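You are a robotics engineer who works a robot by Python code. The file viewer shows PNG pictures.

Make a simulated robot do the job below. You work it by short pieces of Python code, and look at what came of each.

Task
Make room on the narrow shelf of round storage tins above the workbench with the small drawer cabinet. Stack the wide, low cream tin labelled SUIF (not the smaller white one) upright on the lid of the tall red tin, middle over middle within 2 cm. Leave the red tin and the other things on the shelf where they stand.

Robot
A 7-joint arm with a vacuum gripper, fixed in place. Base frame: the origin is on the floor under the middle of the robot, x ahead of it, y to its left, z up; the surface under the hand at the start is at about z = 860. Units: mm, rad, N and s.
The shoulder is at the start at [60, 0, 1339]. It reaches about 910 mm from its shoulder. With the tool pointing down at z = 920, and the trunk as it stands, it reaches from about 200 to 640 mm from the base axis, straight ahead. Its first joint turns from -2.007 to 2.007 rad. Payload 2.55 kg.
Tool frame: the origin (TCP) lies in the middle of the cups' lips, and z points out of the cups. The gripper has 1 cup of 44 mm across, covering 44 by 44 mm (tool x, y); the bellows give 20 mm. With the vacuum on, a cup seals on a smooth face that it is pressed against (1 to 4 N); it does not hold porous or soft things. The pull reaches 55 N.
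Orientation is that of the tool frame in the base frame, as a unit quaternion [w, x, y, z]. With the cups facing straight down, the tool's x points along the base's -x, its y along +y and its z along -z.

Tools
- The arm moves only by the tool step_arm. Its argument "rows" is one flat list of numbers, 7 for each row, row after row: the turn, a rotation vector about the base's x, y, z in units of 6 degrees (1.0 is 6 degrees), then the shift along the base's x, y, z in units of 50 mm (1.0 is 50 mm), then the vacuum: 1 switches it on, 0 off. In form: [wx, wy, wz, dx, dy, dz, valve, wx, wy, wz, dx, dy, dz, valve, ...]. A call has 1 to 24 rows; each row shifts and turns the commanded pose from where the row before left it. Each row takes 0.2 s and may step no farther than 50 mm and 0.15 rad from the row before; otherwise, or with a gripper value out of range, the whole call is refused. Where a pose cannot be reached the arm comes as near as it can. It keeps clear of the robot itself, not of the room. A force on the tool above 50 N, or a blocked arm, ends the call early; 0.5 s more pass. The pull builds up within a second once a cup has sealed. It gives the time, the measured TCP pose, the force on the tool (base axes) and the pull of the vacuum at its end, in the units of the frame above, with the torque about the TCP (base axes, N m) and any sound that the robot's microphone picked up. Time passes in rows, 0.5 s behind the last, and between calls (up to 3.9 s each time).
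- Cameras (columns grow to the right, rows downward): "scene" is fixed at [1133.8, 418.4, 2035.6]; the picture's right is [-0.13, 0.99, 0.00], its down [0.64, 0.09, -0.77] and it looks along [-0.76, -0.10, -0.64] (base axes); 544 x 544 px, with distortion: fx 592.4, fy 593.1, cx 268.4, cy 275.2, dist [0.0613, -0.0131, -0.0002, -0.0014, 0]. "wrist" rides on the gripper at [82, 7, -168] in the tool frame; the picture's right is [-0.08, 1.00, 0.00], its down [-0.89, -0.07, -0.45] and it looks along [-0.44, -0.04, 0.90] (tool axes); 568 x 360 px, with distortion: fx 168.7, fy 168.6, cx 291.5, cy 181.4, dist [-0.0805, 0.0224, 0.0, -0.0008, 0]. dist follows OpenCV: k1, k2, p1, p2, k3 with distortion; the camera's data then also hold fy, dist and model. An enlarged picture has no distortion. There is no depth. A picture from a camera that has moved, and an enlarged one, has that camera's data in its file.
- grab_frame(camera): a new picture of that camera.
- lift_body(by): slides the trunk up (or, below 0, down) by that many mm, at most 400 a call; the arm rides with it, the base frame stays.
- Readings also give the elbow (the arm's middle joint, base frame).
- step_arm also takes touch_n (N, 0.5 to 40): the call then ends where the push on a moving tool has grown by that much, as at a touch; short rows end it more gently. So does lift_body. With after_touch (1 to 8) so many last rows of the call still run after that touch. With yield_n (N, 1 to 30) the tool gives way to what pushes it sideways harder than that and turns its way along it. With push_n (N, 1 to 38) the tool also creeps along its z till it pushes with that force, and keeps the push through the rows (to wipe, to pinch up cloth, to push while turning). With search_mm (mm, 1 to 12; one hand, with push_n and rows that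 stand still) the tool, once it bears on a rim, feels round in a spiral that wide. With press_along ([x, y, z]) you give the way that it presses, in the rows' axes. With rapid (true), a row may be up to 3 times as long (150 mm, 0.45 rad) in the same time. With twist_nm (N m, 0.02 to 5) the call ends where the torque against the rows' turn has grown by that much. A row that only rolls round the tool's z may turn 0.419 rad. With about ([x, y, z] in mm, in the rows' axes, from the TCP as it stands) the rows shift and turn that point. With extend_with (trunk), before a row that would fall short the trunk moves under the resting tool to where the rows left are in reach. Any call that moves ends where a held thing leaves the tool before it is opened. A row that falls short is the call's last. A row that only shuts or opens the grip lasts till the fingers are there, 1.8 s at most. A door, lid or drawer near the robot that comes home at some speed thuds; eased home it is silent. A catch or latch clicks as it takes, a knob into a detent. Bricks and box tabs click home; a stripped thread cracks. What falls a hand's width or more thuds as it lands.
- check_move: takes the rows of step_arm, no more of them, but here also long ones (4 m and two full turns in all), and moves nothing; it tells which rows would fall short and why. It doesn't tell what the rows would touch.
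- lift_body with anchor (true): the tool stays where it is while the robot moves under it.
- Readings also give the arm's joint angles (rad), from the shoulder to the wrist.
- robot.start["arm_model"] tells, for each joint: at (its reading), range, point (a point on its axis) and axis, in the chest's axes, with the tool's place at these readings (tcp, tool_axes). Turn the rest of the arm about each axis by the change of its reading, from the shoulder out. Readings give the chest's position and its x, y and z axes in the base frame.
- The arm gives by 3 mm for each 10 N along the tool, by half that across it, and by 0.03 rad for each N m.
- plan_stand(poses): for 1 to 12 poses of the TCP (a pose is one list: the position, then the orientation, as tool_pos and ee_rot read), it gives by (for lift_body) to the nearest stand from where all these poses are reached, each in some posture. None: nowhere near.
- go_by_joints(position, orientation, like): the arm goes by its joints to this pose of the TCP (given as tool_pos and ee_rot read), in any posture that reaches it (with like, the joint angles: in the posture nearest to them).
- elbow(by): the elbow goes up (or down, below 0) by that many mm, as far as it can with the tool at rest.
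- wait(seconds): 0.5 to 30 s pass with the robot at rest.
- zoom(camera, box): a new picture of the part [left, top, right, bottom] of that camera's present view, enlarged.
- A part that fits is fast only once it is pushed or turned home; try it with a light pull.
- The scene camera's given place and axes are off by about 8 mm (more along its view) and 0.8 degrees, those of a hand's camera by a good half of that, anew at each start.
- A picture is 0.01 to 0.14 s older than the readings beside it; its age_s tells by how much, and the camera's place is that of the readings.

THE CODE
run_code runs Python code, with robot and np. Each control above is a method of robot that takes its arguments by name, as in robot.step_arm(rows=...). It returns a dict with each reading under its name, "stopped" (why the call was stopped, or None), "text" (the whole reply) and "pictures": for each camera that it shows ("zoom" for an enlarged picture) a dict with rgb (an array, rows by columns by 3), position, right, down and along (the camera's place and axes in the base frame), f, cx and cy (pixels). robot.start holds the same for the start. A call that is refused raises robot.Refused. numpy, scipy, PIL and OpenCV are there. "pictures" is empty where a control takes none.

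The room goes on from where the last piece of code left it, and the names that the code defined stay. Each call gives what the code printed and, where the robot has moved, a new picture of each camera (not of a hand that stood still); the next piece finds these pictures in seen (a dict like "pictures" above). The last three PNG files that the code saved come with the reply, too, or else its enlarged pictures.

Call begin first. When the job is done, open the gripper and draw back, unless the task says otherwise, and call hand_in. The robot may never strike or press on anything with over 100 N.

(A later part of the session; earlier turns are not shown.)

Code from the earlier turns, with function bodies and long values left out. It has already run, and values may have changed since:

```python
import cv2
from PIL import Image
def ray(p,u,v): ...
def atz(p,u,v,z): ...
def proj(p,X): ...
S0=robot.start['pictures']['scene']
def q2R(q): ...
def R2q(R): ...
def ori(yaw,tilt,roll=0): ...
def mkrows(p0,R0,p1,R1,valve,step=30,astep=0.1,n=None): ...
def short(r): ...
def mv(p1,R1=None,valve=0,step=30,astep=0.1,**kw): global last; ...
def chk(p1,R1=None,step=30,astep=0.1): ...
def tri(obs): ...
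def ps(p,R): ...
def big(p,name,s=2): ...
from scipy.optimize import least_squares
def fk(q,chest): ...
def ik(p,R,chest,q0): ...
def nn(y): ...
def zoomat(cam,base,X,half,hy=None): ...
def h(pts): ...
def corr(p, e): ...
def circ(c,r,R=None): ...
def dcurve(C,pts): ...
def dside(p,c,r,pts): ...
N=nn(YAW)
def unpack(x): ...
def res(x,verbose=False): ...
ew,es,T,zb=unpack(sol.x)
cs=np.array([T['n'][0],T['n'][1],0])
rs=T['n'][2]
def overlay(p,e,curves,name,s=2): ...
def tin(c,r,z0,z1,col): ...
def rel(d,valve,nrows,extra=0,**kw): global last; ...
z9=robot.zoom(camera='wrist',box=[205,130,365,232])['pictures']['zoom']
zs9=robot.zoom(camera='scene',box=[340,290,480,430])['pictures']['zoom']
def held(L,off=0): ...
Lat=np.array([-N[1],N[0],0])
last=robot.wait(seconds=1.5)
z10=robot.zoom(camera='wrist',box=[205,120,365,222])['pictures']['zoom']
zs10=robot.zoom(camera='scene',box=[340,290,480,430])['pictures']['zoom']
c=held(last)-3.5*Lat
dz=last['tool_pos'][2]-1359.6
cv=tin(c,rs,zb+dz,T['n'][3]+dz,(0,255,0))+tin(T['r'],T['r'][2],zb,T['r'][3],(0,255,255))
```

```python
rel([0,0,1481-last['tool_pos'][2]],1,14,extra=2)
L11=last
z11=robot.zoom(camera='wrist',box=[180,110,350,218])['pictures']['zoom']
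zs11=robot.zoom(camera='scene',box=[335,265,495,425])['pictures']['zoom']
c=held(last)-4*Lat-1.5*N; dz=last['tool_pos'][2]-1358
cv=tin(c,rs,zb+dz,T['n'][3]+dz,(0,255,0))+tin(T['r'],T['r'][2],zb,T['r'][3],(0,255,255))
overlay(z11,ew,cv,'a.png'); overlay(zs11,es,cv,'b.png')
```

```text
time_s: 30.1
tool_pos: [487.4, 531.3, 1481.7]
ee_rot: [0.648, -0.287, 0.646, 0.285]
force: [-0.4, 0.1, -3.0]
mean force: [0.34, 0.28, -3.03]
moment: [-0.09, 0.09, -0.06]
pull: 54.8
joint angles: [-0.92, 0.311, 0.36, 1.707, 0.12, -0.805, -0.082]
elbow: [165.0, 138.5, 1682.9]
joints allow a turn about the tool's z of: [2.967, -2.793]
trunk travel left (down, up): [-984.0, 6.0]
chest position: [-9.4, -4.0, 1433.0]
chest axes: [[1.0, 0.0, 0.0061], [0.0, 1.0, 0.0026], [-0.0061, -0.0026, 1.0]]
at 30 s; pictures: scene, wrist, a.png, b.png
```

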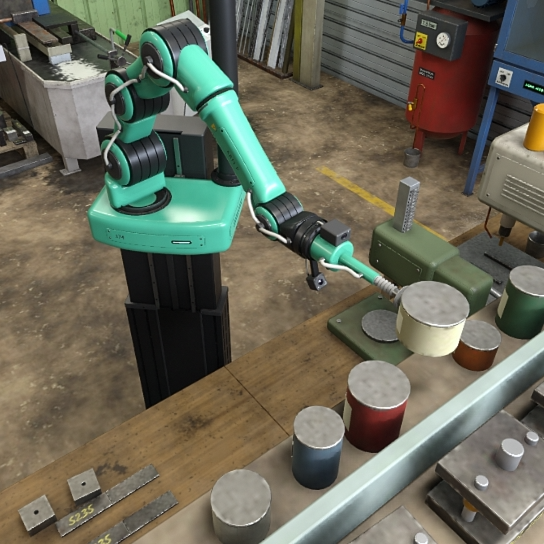

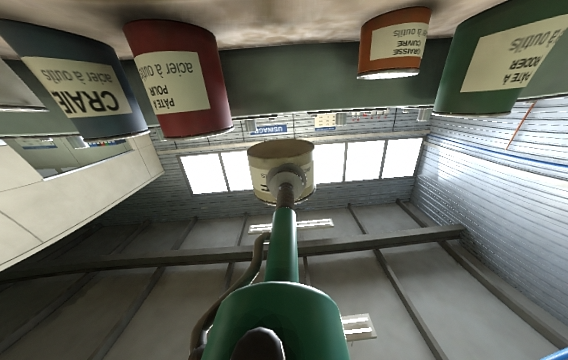

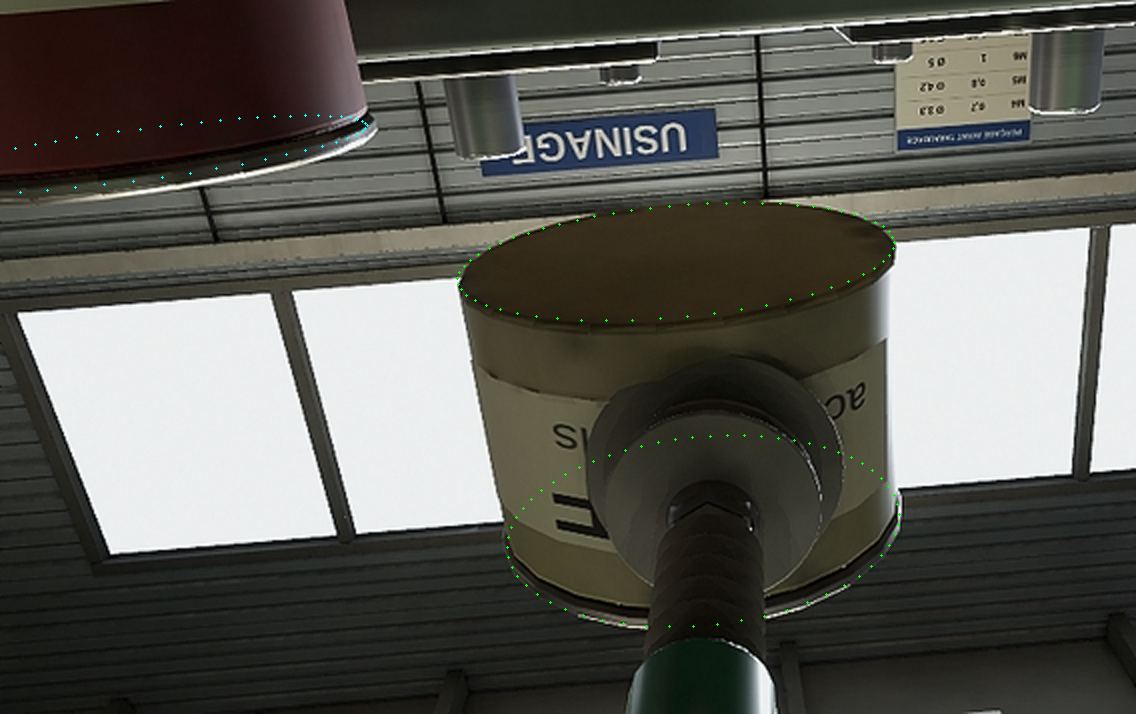

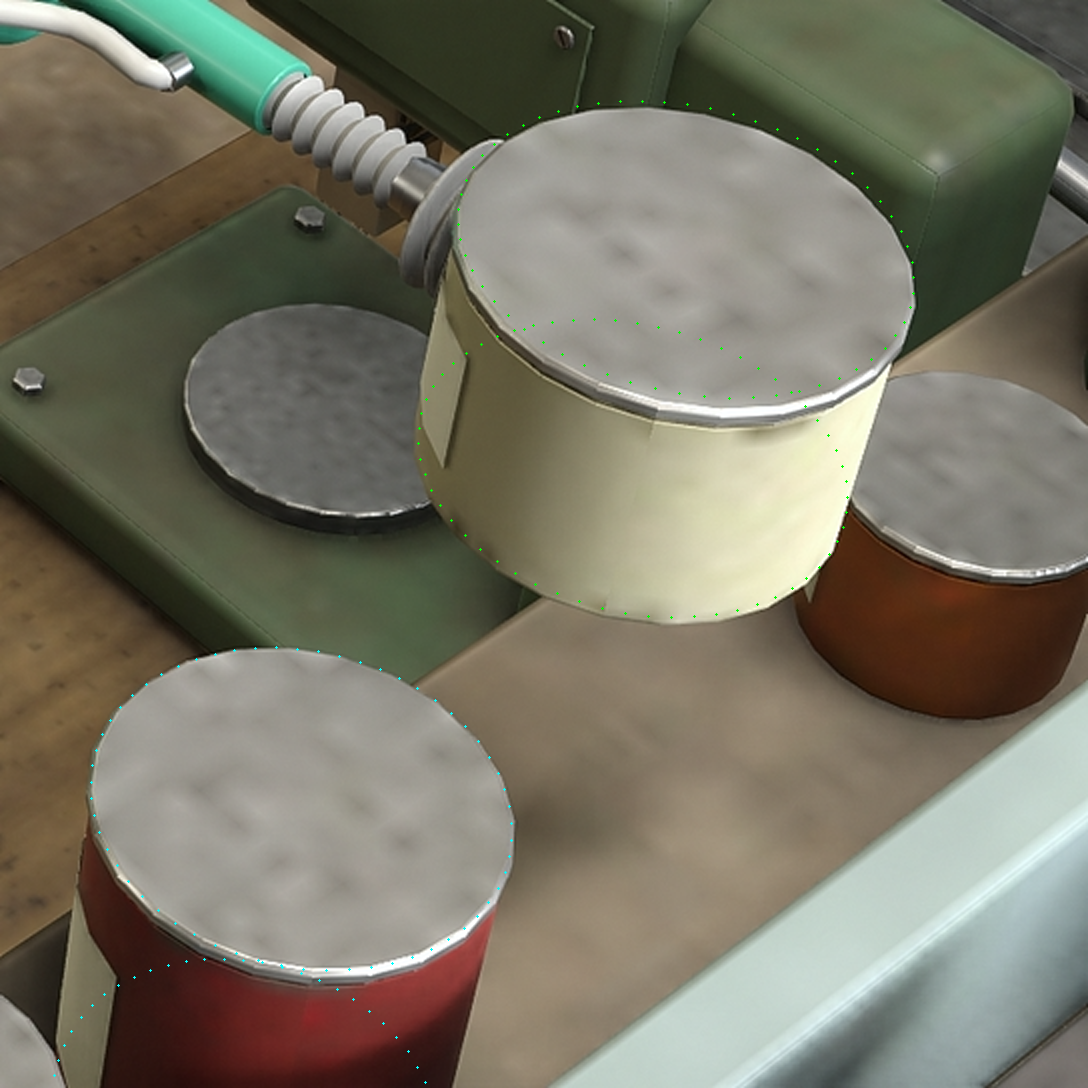

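```python
d=np.r_[T['r'][:2]-c[:2],0]; print(d)
r=chk(np.array(last['tool_pos'])+d)
if 'every row' in r['text']:
    rel(d,1,14,extra=2)
    def look(nm=('a.png','b.png'),lat=-4,dep=-1.5,z0=1359):
        global zA,zB,c
        zA=robot.zoom(camera='wrist',box=[200,100,370,208])['pictures']['zoom']
        zB=robot.zoom(camera='scene',box=[305,305,465,465])['pictures']['zoom']
        c=held(last)+lat*Lat+dep*N; dz=last['tool_pos'][2]-z0
        cv=tin(c,rs,zb+dz,T['n'][3]+dz,(0,255,0))+tin(T['r'],T['r'][2],zb,T['r'][3],(0,255,255))
        overlay(zA,ew,cv,nm[0]); overlay(zB,es,cv,nm[1]); print('offset from red',c[:2]-T['r'][:2],'gap',zb+dz-T['r'][3])
    look()
```

```text
[ 75.63924481 -64.37507626   0.        ]
every row is in reach
time_s: 33.4
tool_pos: [562.2, 466.2, 1480.6]
ee_rot: [0.647, -0.288, 0.645, 0.286]
force: [-0.4, 0.2, -2.9]
mean force: [0.06, 0.15, -3.5]
moment: [-0.08, 0.08, -0.05]
pull: 55.0
joint angles: [-0.688, 0.326, 0.36, 1.682, -0.204, -0.803, 0.141]
elbow: [195.9, 110.6, 1677.9]
joints allow a turn about the tool's z of: [2.793, -3.142]
trunk travel left (down, up): [-984.0, 6.0]
chest position: [-7.8, -4.1, 1432.0]
chest axes: [[1.0, 0.0, 0.0057], [0.0, 1.0, 0.003], [-0.0057, -0.003, 1.0]]
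offset from red [-0.95649844 -0.61861075] gap 23.817220514488326
at 33 s; pictures: scene, wrist, a.png, b.png
```

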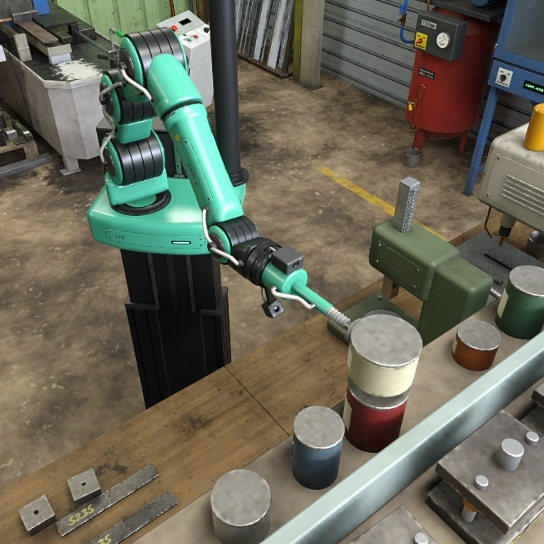

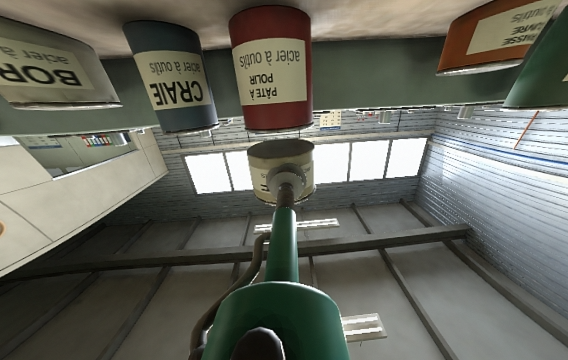

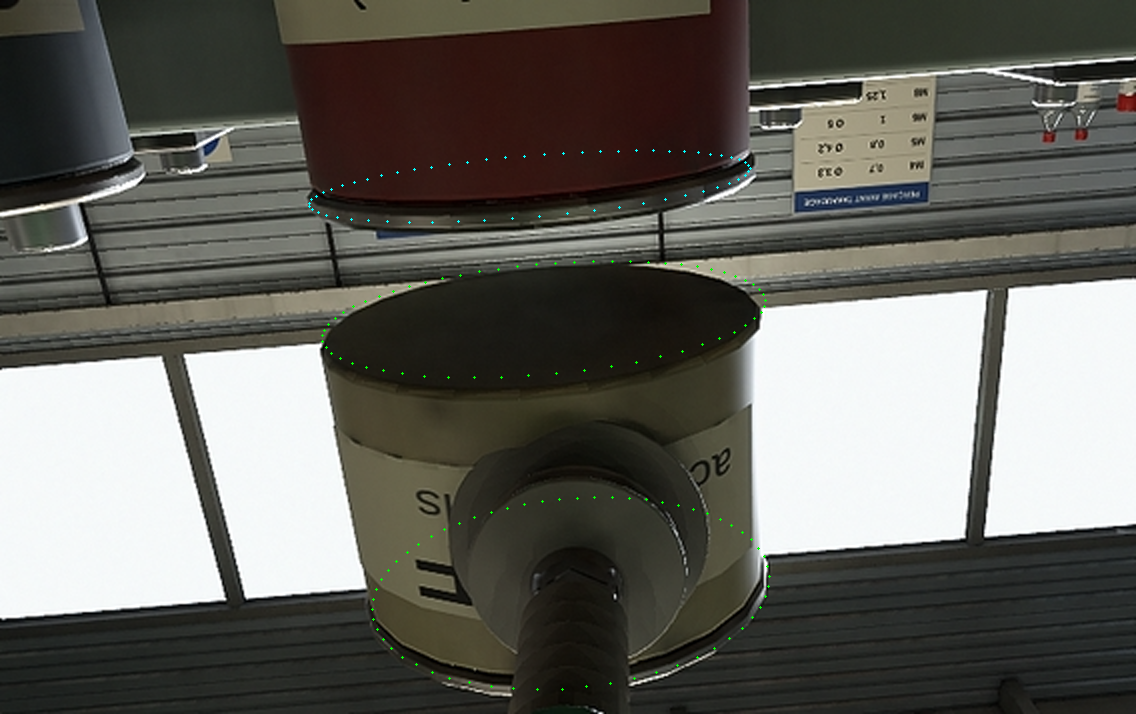

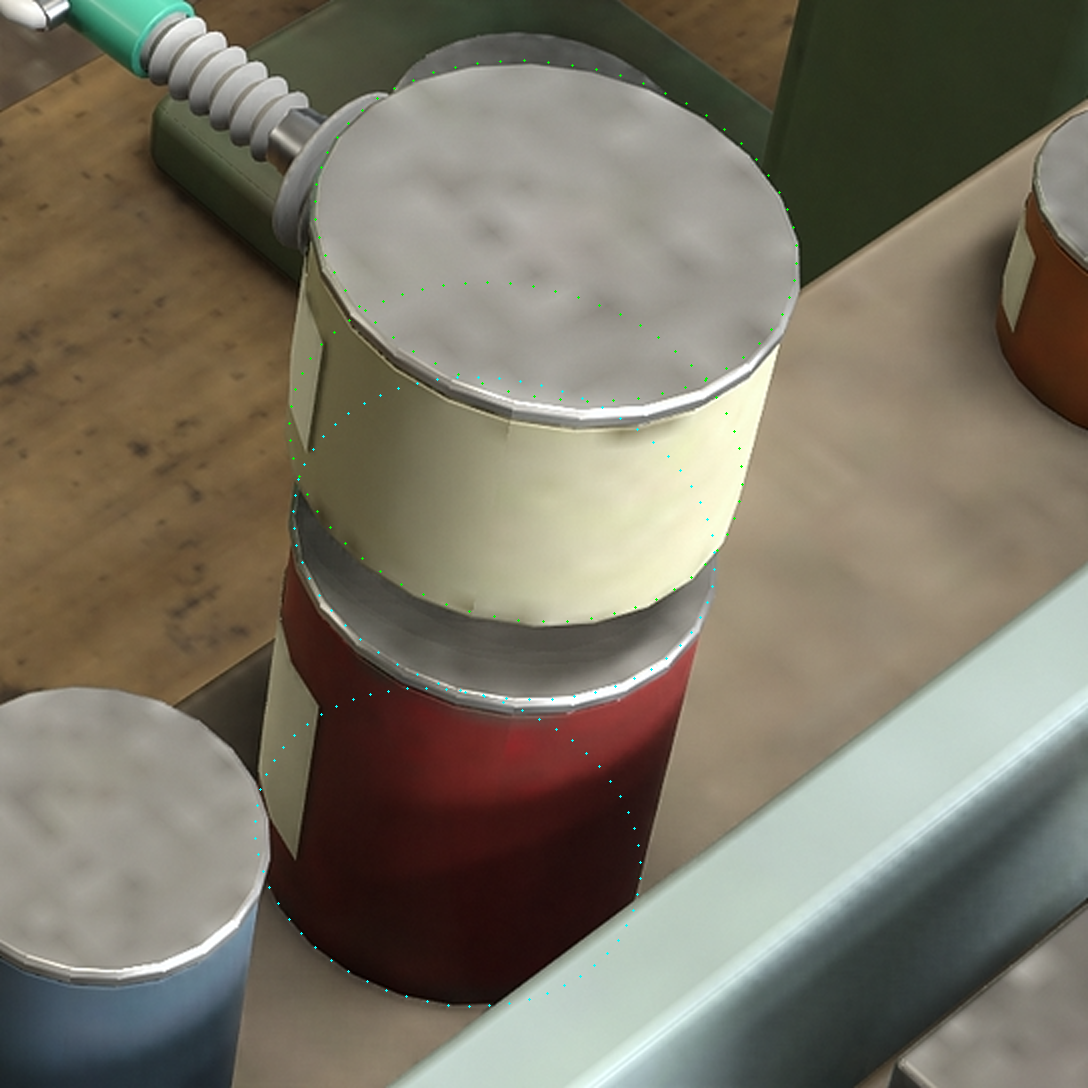

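```python
rel([0,0,-15],1,5,touch_n=3)
if last['stopped'] is None:
    rel([0,0,-12],1,12,touch_n=2.5)
last=robot.wait(seconds=1.5); print(last['text'])
look()
```

```text
time_s: 34.9
tool_pos: [562.7, 466.8, 1466.2]
ee_rot: [0.647, -0.287, 0.646, 0.286]
force: [0.0, 1.1, -3.4]
moment: [-0.11, 0.13, -0.05]
pull: 54.9
joint angles: [-0.688, 0.347, 0.375, 1.679, -0.197, -0.838, 0.133]
elbow: [201.2, 115.7, 1675.0]
joints allow a turn about the tool's z of: [2.793, -3.142]
trunk travel left (down, up): [-984.0, 6.0]
chest position: [-7.7, -3.9, 1432.0]
chest axes: [[1.0, 0.0, 0.0057], [0.0, 1.0, 0.0028], [-0.0057, -0.0028, 1.0]]
time_s: 38.0
tool_pos: [564.4, 466.9, 1458.1]
ee_rot: [0.65, -0.286, 0.643, 0.287]
force: [0.1, 1.2, -1.6]
moment: [0.0, -0.03, -0.03]
pull: 55.6
joint angles: [-0.686, 0.368, 0.389, 1.672, -0.192, -0.874, 0.124]
elbow: [208.4, 120.0, 1670.2]
joints allow a turn about the tool's z of: [2.793, -3.142]
trunk travel left (down, up): [-984.0, 6.0]
chest position: [-7.9, -4.0, 1432.0]
chest axes: [[1.0, 0.0, 0.0058], [0.0, 1.0, 0.0028], [-0.0058, -0.0028, 1.0]]
stopped in row 12: the force on the tool changed by as much as was asked; the commanded pose now lies on the row's line, as far along as the tool got
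time_s: 39.5
tool_pos: [562.6, 467.7, 1458.0]
ee_rot: [0.648, -0.286, 0.646, 0.284]
force: [-0.5, -0.3, -0.8]
mean force: [0.0, 0.12, -1.55]
moment: [0.04, -0.06, -0.05]
pull: 54.6
joint angles: [-0.688, 0.365, 0.386, 1.672, -0.19, -0.857, 0.122]
elbow: [204.9, 118.7, 1668.3]
trunk travel left (down, up): [-984.0, 6.0]
chest position: [-8.2, -4.3, 1432.0]
chest axes: [[1.0, 0.0, 0.006], [0.0, 1.0, 0.003], [-0.006, -0.003, 1.0]]
offset from red [-0.35817955  0.70110684] gap 1.2172205144884174
at 39 s; pictures: scene, wrist, a.png, b.png
```

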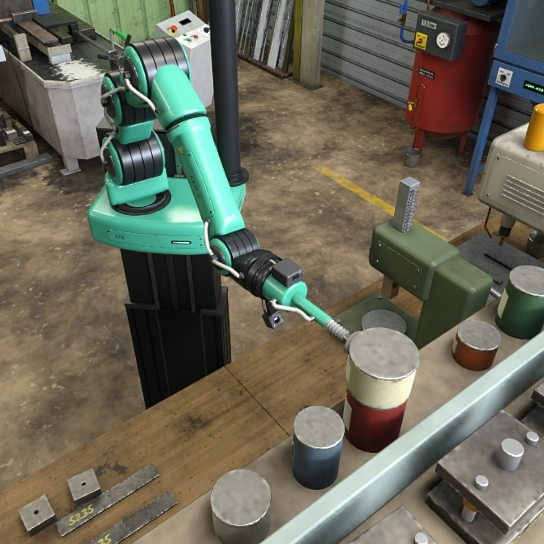

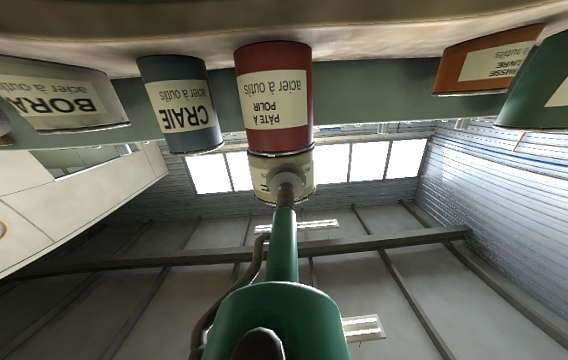

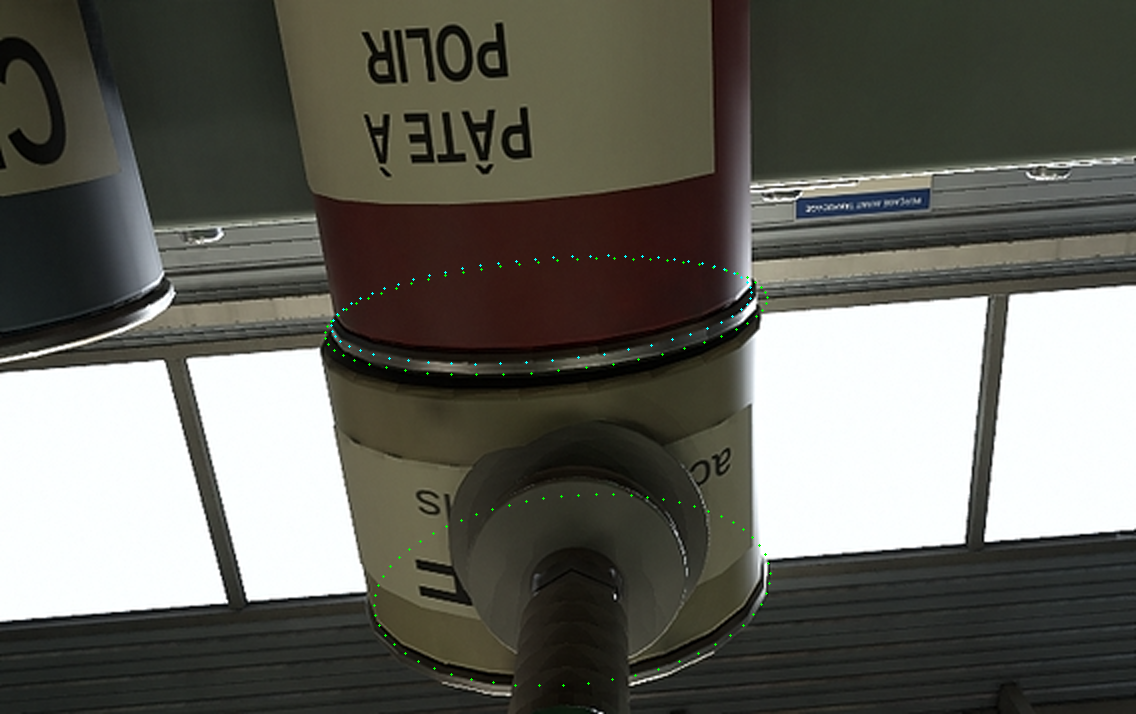

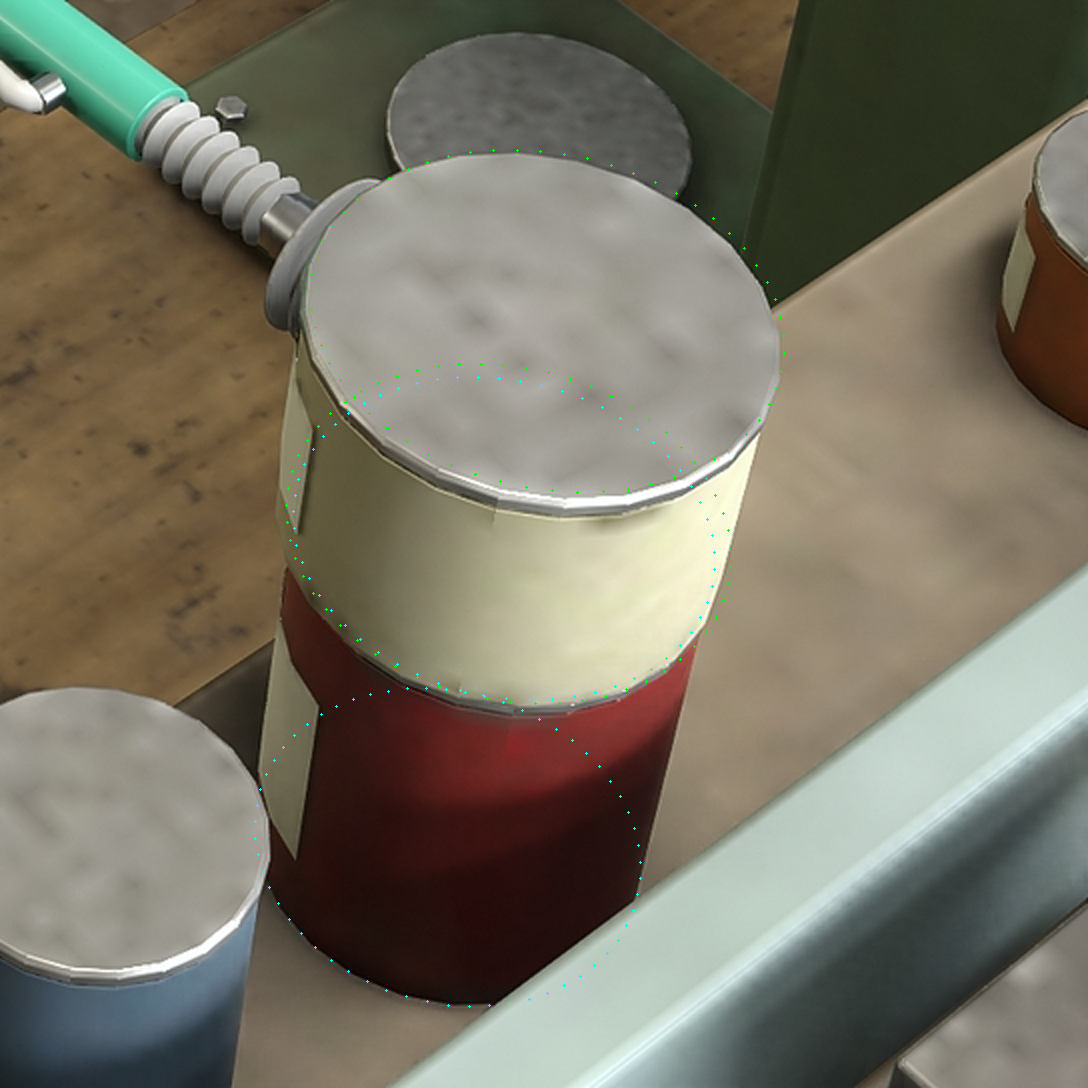

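```python
rel([0,0,-1.0],1,2,extra=4)
rel([0,0,0],0,6)
last=robot.wait(seconds=1); print(last['text'])
```

```text
time_s: 40.7
tool_pos: [563.1, 465.8, 1457.4]
ee_rot: [0.65, -0.286, 0.643, 0.286]
force: [-0.1, 1.1, 0.0]
mean force: [-0.18, 0.11, 0.83]
moment: [0.22, -0.15, -0.03]
pull: 54.5
joint angles: [-0.688, 0.368, 0.389, 1.67, -0.19, -0.869, 0.122]
elbow: [207.6, 120.3, 1667.2]
joints allow a turn about the tool's z of: [2.793, -3.142]
trunk travel left (down, up): [-984.0, 6.0]
chest position: [-8.3, -4.3, 1432.0]
chest axes: [[1.0, 0.0, 0.0061], [0.0, 1.0, 0.0031], [-0.0061, -0.0031, 1.0]]
time_s: 43.2
tool_pos: [564.5, 466.8, 1456.2]
ee_rot: [0.646, -0.289, 0.647, 0.284]
force: [2.0, 0.1, 0.1]
mean force: [-0.21, -0.19, 0.31]
moment: [0.0, 0.01, 0.01]
pull: 0.1
joint angles: [-0.688, 0.325, 0.394, 1.716, -0.188, -0.869, 0.117]
elbow: [198.2, 113.1, 1677.5]
joints allow a turn about the tool's z of: [2.793, -3.142]
trunk travel left (down, up): [-984.0, 6.0]
chest position: [-0.1, 3.4, 1431.5]
chest axes: [[1.0, 0.0, -0.0005], [0.0, 1.0, -0.0021], [0.0005, 0.0021, 1.0]]
time_s: 44.2
tool_pos: [564.5, 467.2, 1456.1]
ee_rot: [0.646, -0.288, 0.647, 0.284]
force: [0.7, 0.0, -0.6]
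mean force: [-0.17, -0.13, 0.1]
moment: [0.01, 0.01, -0.02]
pull: 0.1
joint angles: [-0.688, 0.325, 0.394, 1.716, -0.188, -0.869, 0.117]
elbow: [198.2, 113.1, 1677.5]
trunk travel left (down, up): [-984.0, 6.0]
chest position: [-0.0, 3.6, 1431.5]
chest axes: [[1.0, 0.0, -0.0006], [0.0, 1.0, -0.0022], [0.0006, 0.0022, 1.0]]
at 44 s; pictures: scene, wrist
```

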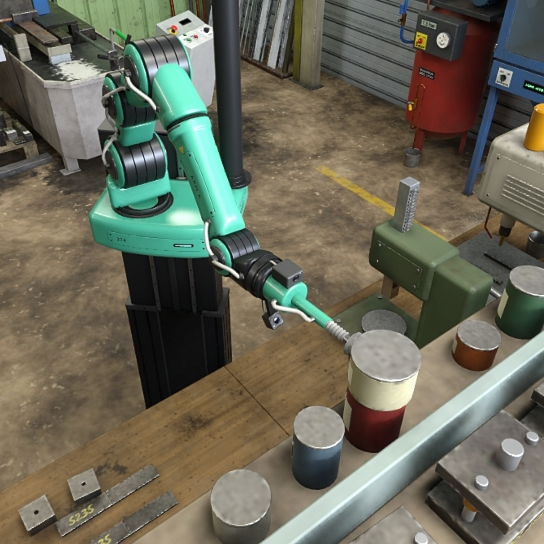

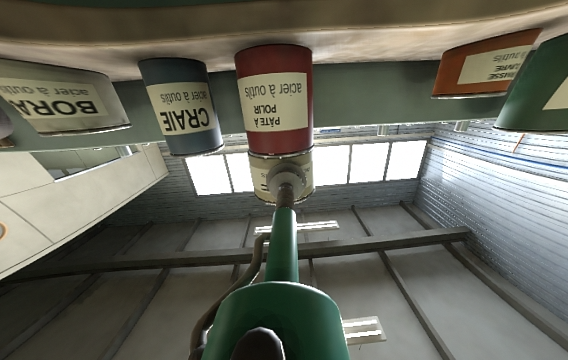

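```python
rel(-20*N,0,5)
r=chk(np.array(last['tool_pos'])-90*N)
if 'every row' in r['text']: rel(-90*N,0,6,extra=2)
zA=robot.zoom(camera='wrist',box=[205,55,365,185])['pictures']['zoom']
zB=robot.zoom(camera='scene',box=[305,305,465,465])['pictures']['zoom']
hS=T['n'][3]-zb
cv=tin(T['r'],rs,T['r'][3],T['r'][3]+hS,(0,255,0))+tin(T['r'],T['r'][2],zb,T['r'][3],(0,255,255))
overlay(zA,ew,cv,'a.png'); overlay(zB,es,cv,'b.png')
```

```text
time_s: 45.4
tool_pos: [548.0, 453.0, 1457.1]
ee_rot: [0.646, -0.289, 0.647, 0.283]
force: [-0.5, -0.7, 0.5]
moment: [0.02, -0.01, 0.01]
pull: 0.1
joint angles: [-0.682, 0.264, 0.414, 1.787, -0.192, -0.902, 0.115]
elbow: [190.7, 105.1, 1684.5]
joints allow a turn about the tool's z of: [2.793, -3.142]
trunk travel left (down, up): [-984.0, 6.0]
chest position: [-0.2, 3.3, 1431.5]
chest axes: [[1.0, 0.0, -0.0005], [0.0, 1.0, -0.002], [0.0005, 0.002, 1.0]]
every row is in reach
time_s: 47.3
tool_pos: [488.3, 386.6, 1457.2]
ee_rot: [0.646, -0.289, 0.647, 0.283]
force: [0.3, 0.5, 0.0]
mean force: [-0.14, -0.31, 0.2]
moment: [-0.02, -0.01, 0.0]
pull: 0.0
joint angles: [-0.637, 0.016, 0.485, 2.093, -0.229, -1.03, 0.113]
elbow: [146.8, 65.7, 1710.8]
joints allow a turn about the tool's z of: [2.793, -3.142]
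trunk travel left (down, up): [-984.0, 6.0]
chest position: [-0.4, 3.2, 1431.5]
chest axes: [[1.0, 0.0, -0.0004], [0.0, 1.0, -0.002], [0.0004, 0.002, 1.0]]
at 47 s; pictures: scene, wrist, a.png, b.png
```

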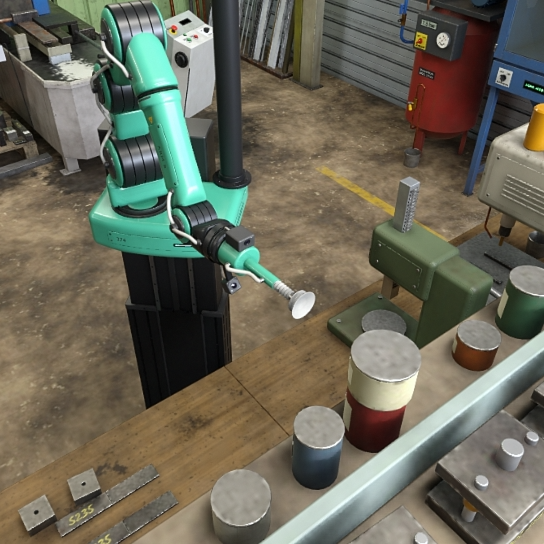

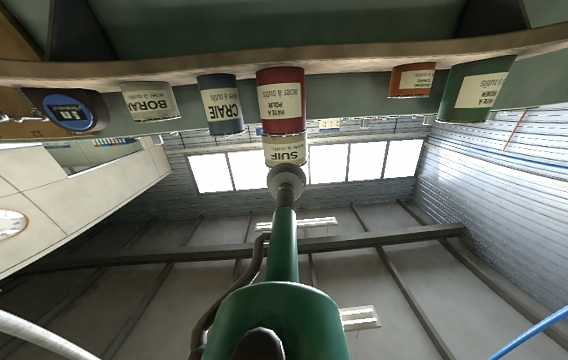

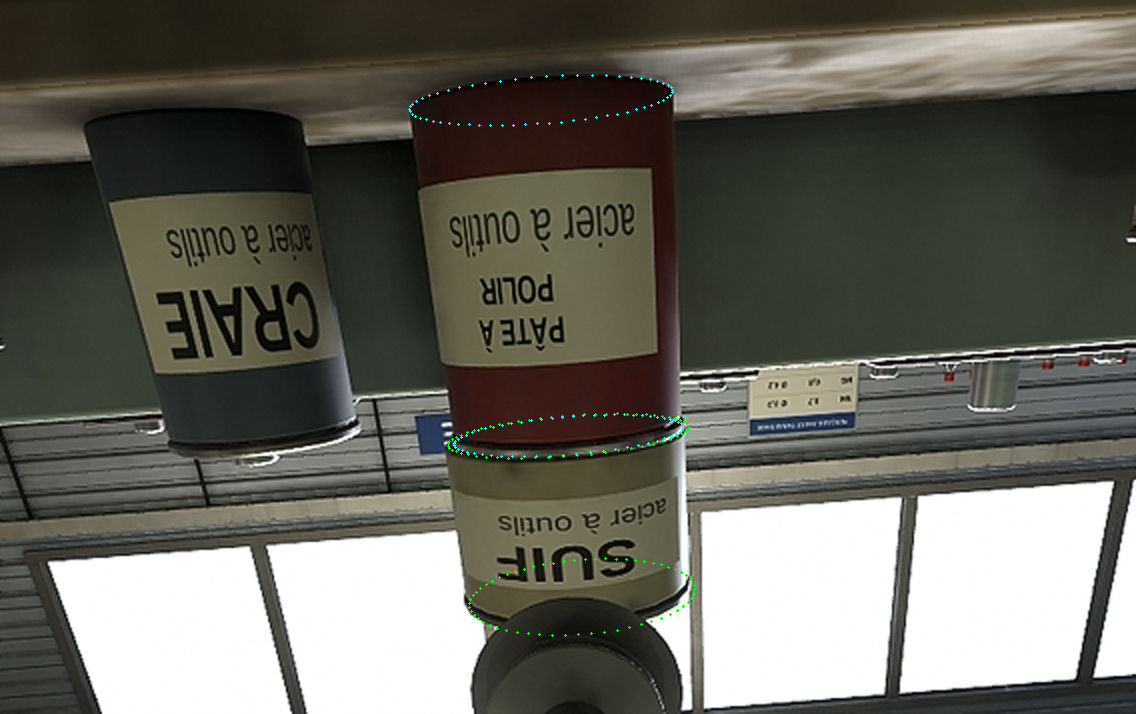

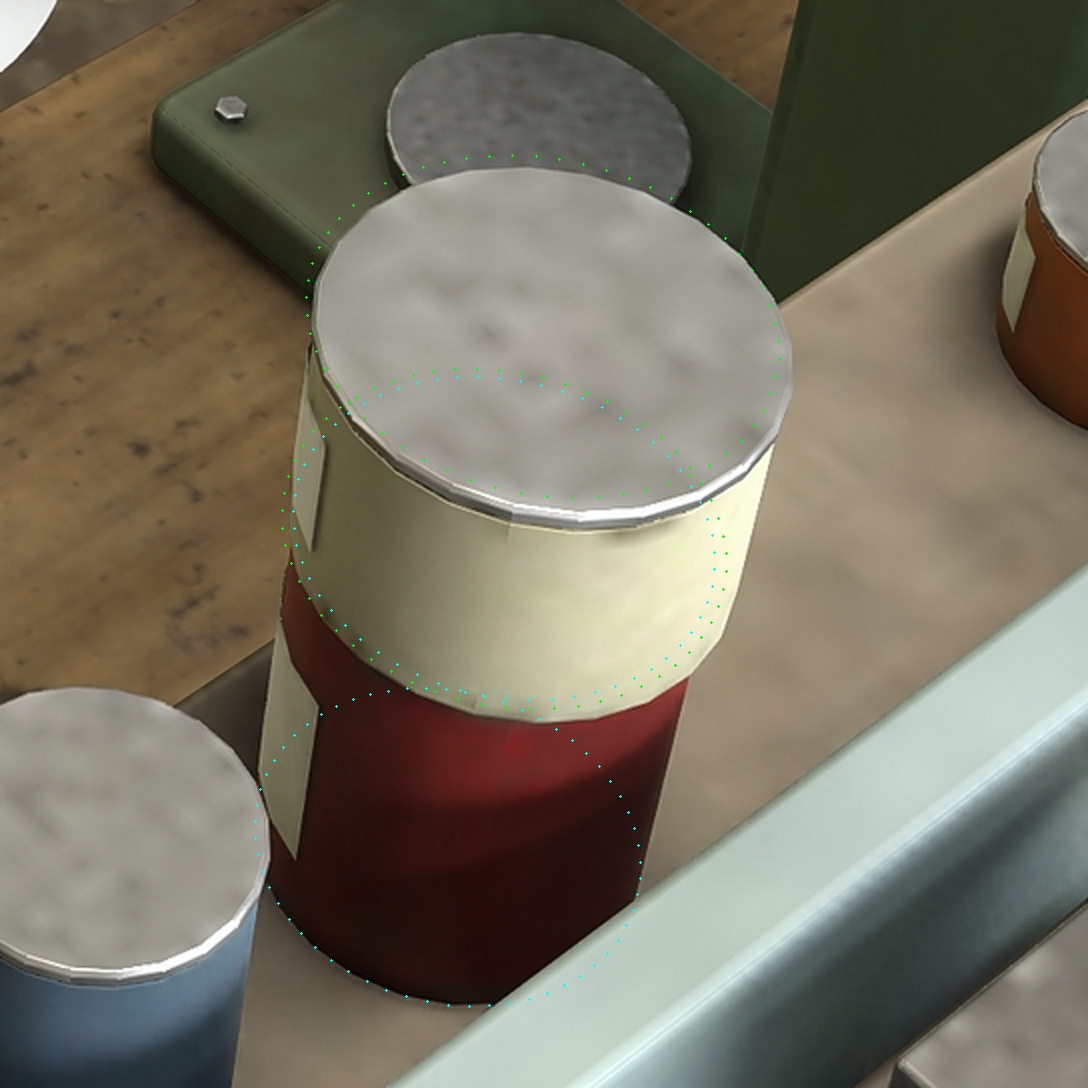

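```python
q=corr(zB,es)
pts=h([(316,280),(345,228),(420,182),(520,167),(620,182),(710,228),(770,292),(792,360),(780,425),(740,468),(660,503),(580,510),(480,493),(390,446),(330,380)])
s=least_squares(lambda x:dcurve(proj(q,circ([x[0],x[1],T['r'][3]+hS],rs+.5)),pts),T['r'][:2])
print('offset',s.x-T['r'][:2],np.linalg.norm(s.x-T['r'][:2]),s.fun.round(1))
last=robot.wait(seconds=4); short(last)
zC=robot.zoom(camera='scene',box=[305,305,465,465])['pictures']['zoom']
print('change',np.abs(cv2.GaussianBlur(zC['rgb'],(0,0),2).astype(int)-cv2.GaussianBlur(zB['rgb'],(0,0),2)).max())
Sn=robot.grab_frame(camera='scene')['pictures']['scene']
df=np.clip(np.abs(Sn['rgb'].astype(int)-S0['rgb'])*3,0,255).astype(np.uint8)
Image.fromarray(np.hstack([S0['rgb'],Sn['rgb'],df])).save('a.png')
```

```text
offset [2.96893399 1.79760583] 3.4707284149166626 [ 2.   1.9  0.6 -0.1  0.6  0.4  0.7  1.1  2.6  1.3 -0.  -0.7 -0.1  0.5  1.7]
{'stopped': None, 'tool_pos': [488.2, 386.4, 1457.4], 'ee_rot': [0.646, -0.288, 0.647, 0.284], 'force': [0.4, -0.4, 0.0], 'moment': [0.01, 0.01, -0.02], 'pull': 0.0, 'joint angles': [-0.635, 0.016, 0.485, 2.093, -0.229, -1.031, 0.113], 'elbow': [146.8, 65.7, 1710.8]}
change 34
at 51 s; pictures: scene, wrist, a.png
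```

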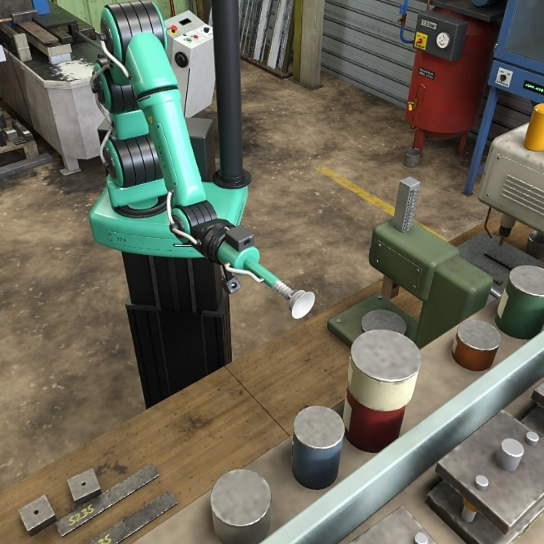

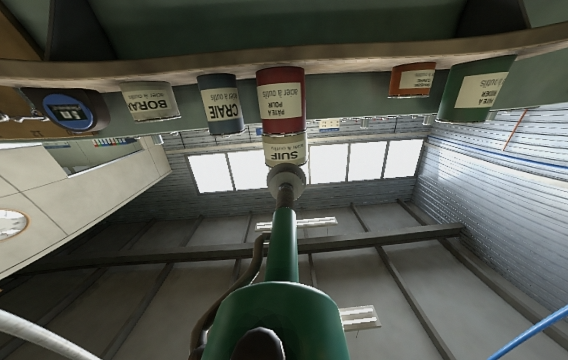

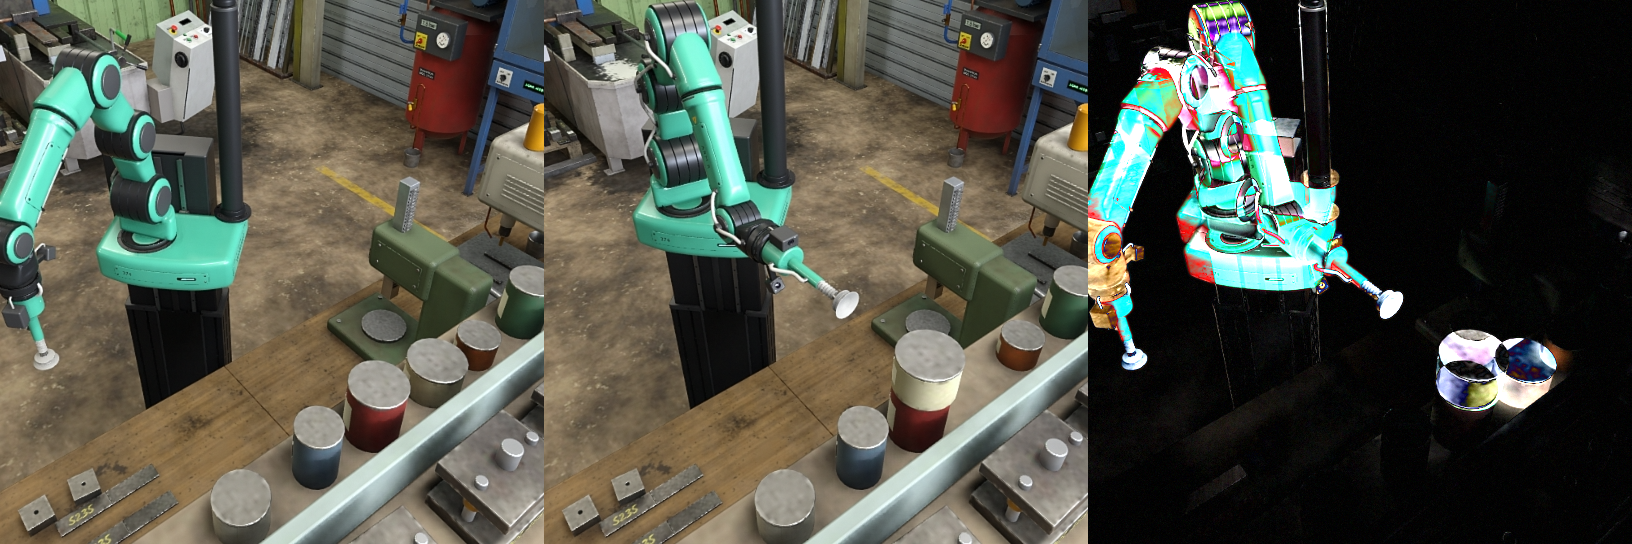

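```python
D=np.abs(cv2.GaussianBlur(zC['rgb'],(0,0),2).astype(int)-cv2.GaussianBlur(zB['rgb'],(0,0),2)).max(2)
print(np.unravel_index(D.argmax(),D.shape),'in the stack region',D[70:510,120:410].max())
```

```text
(np.int64(34), np.int64(0)) in the stack region 2
at 51 s; pictures: none, as the robot has not moved
```

Request:
hand_in()

```text
Handed in.
```

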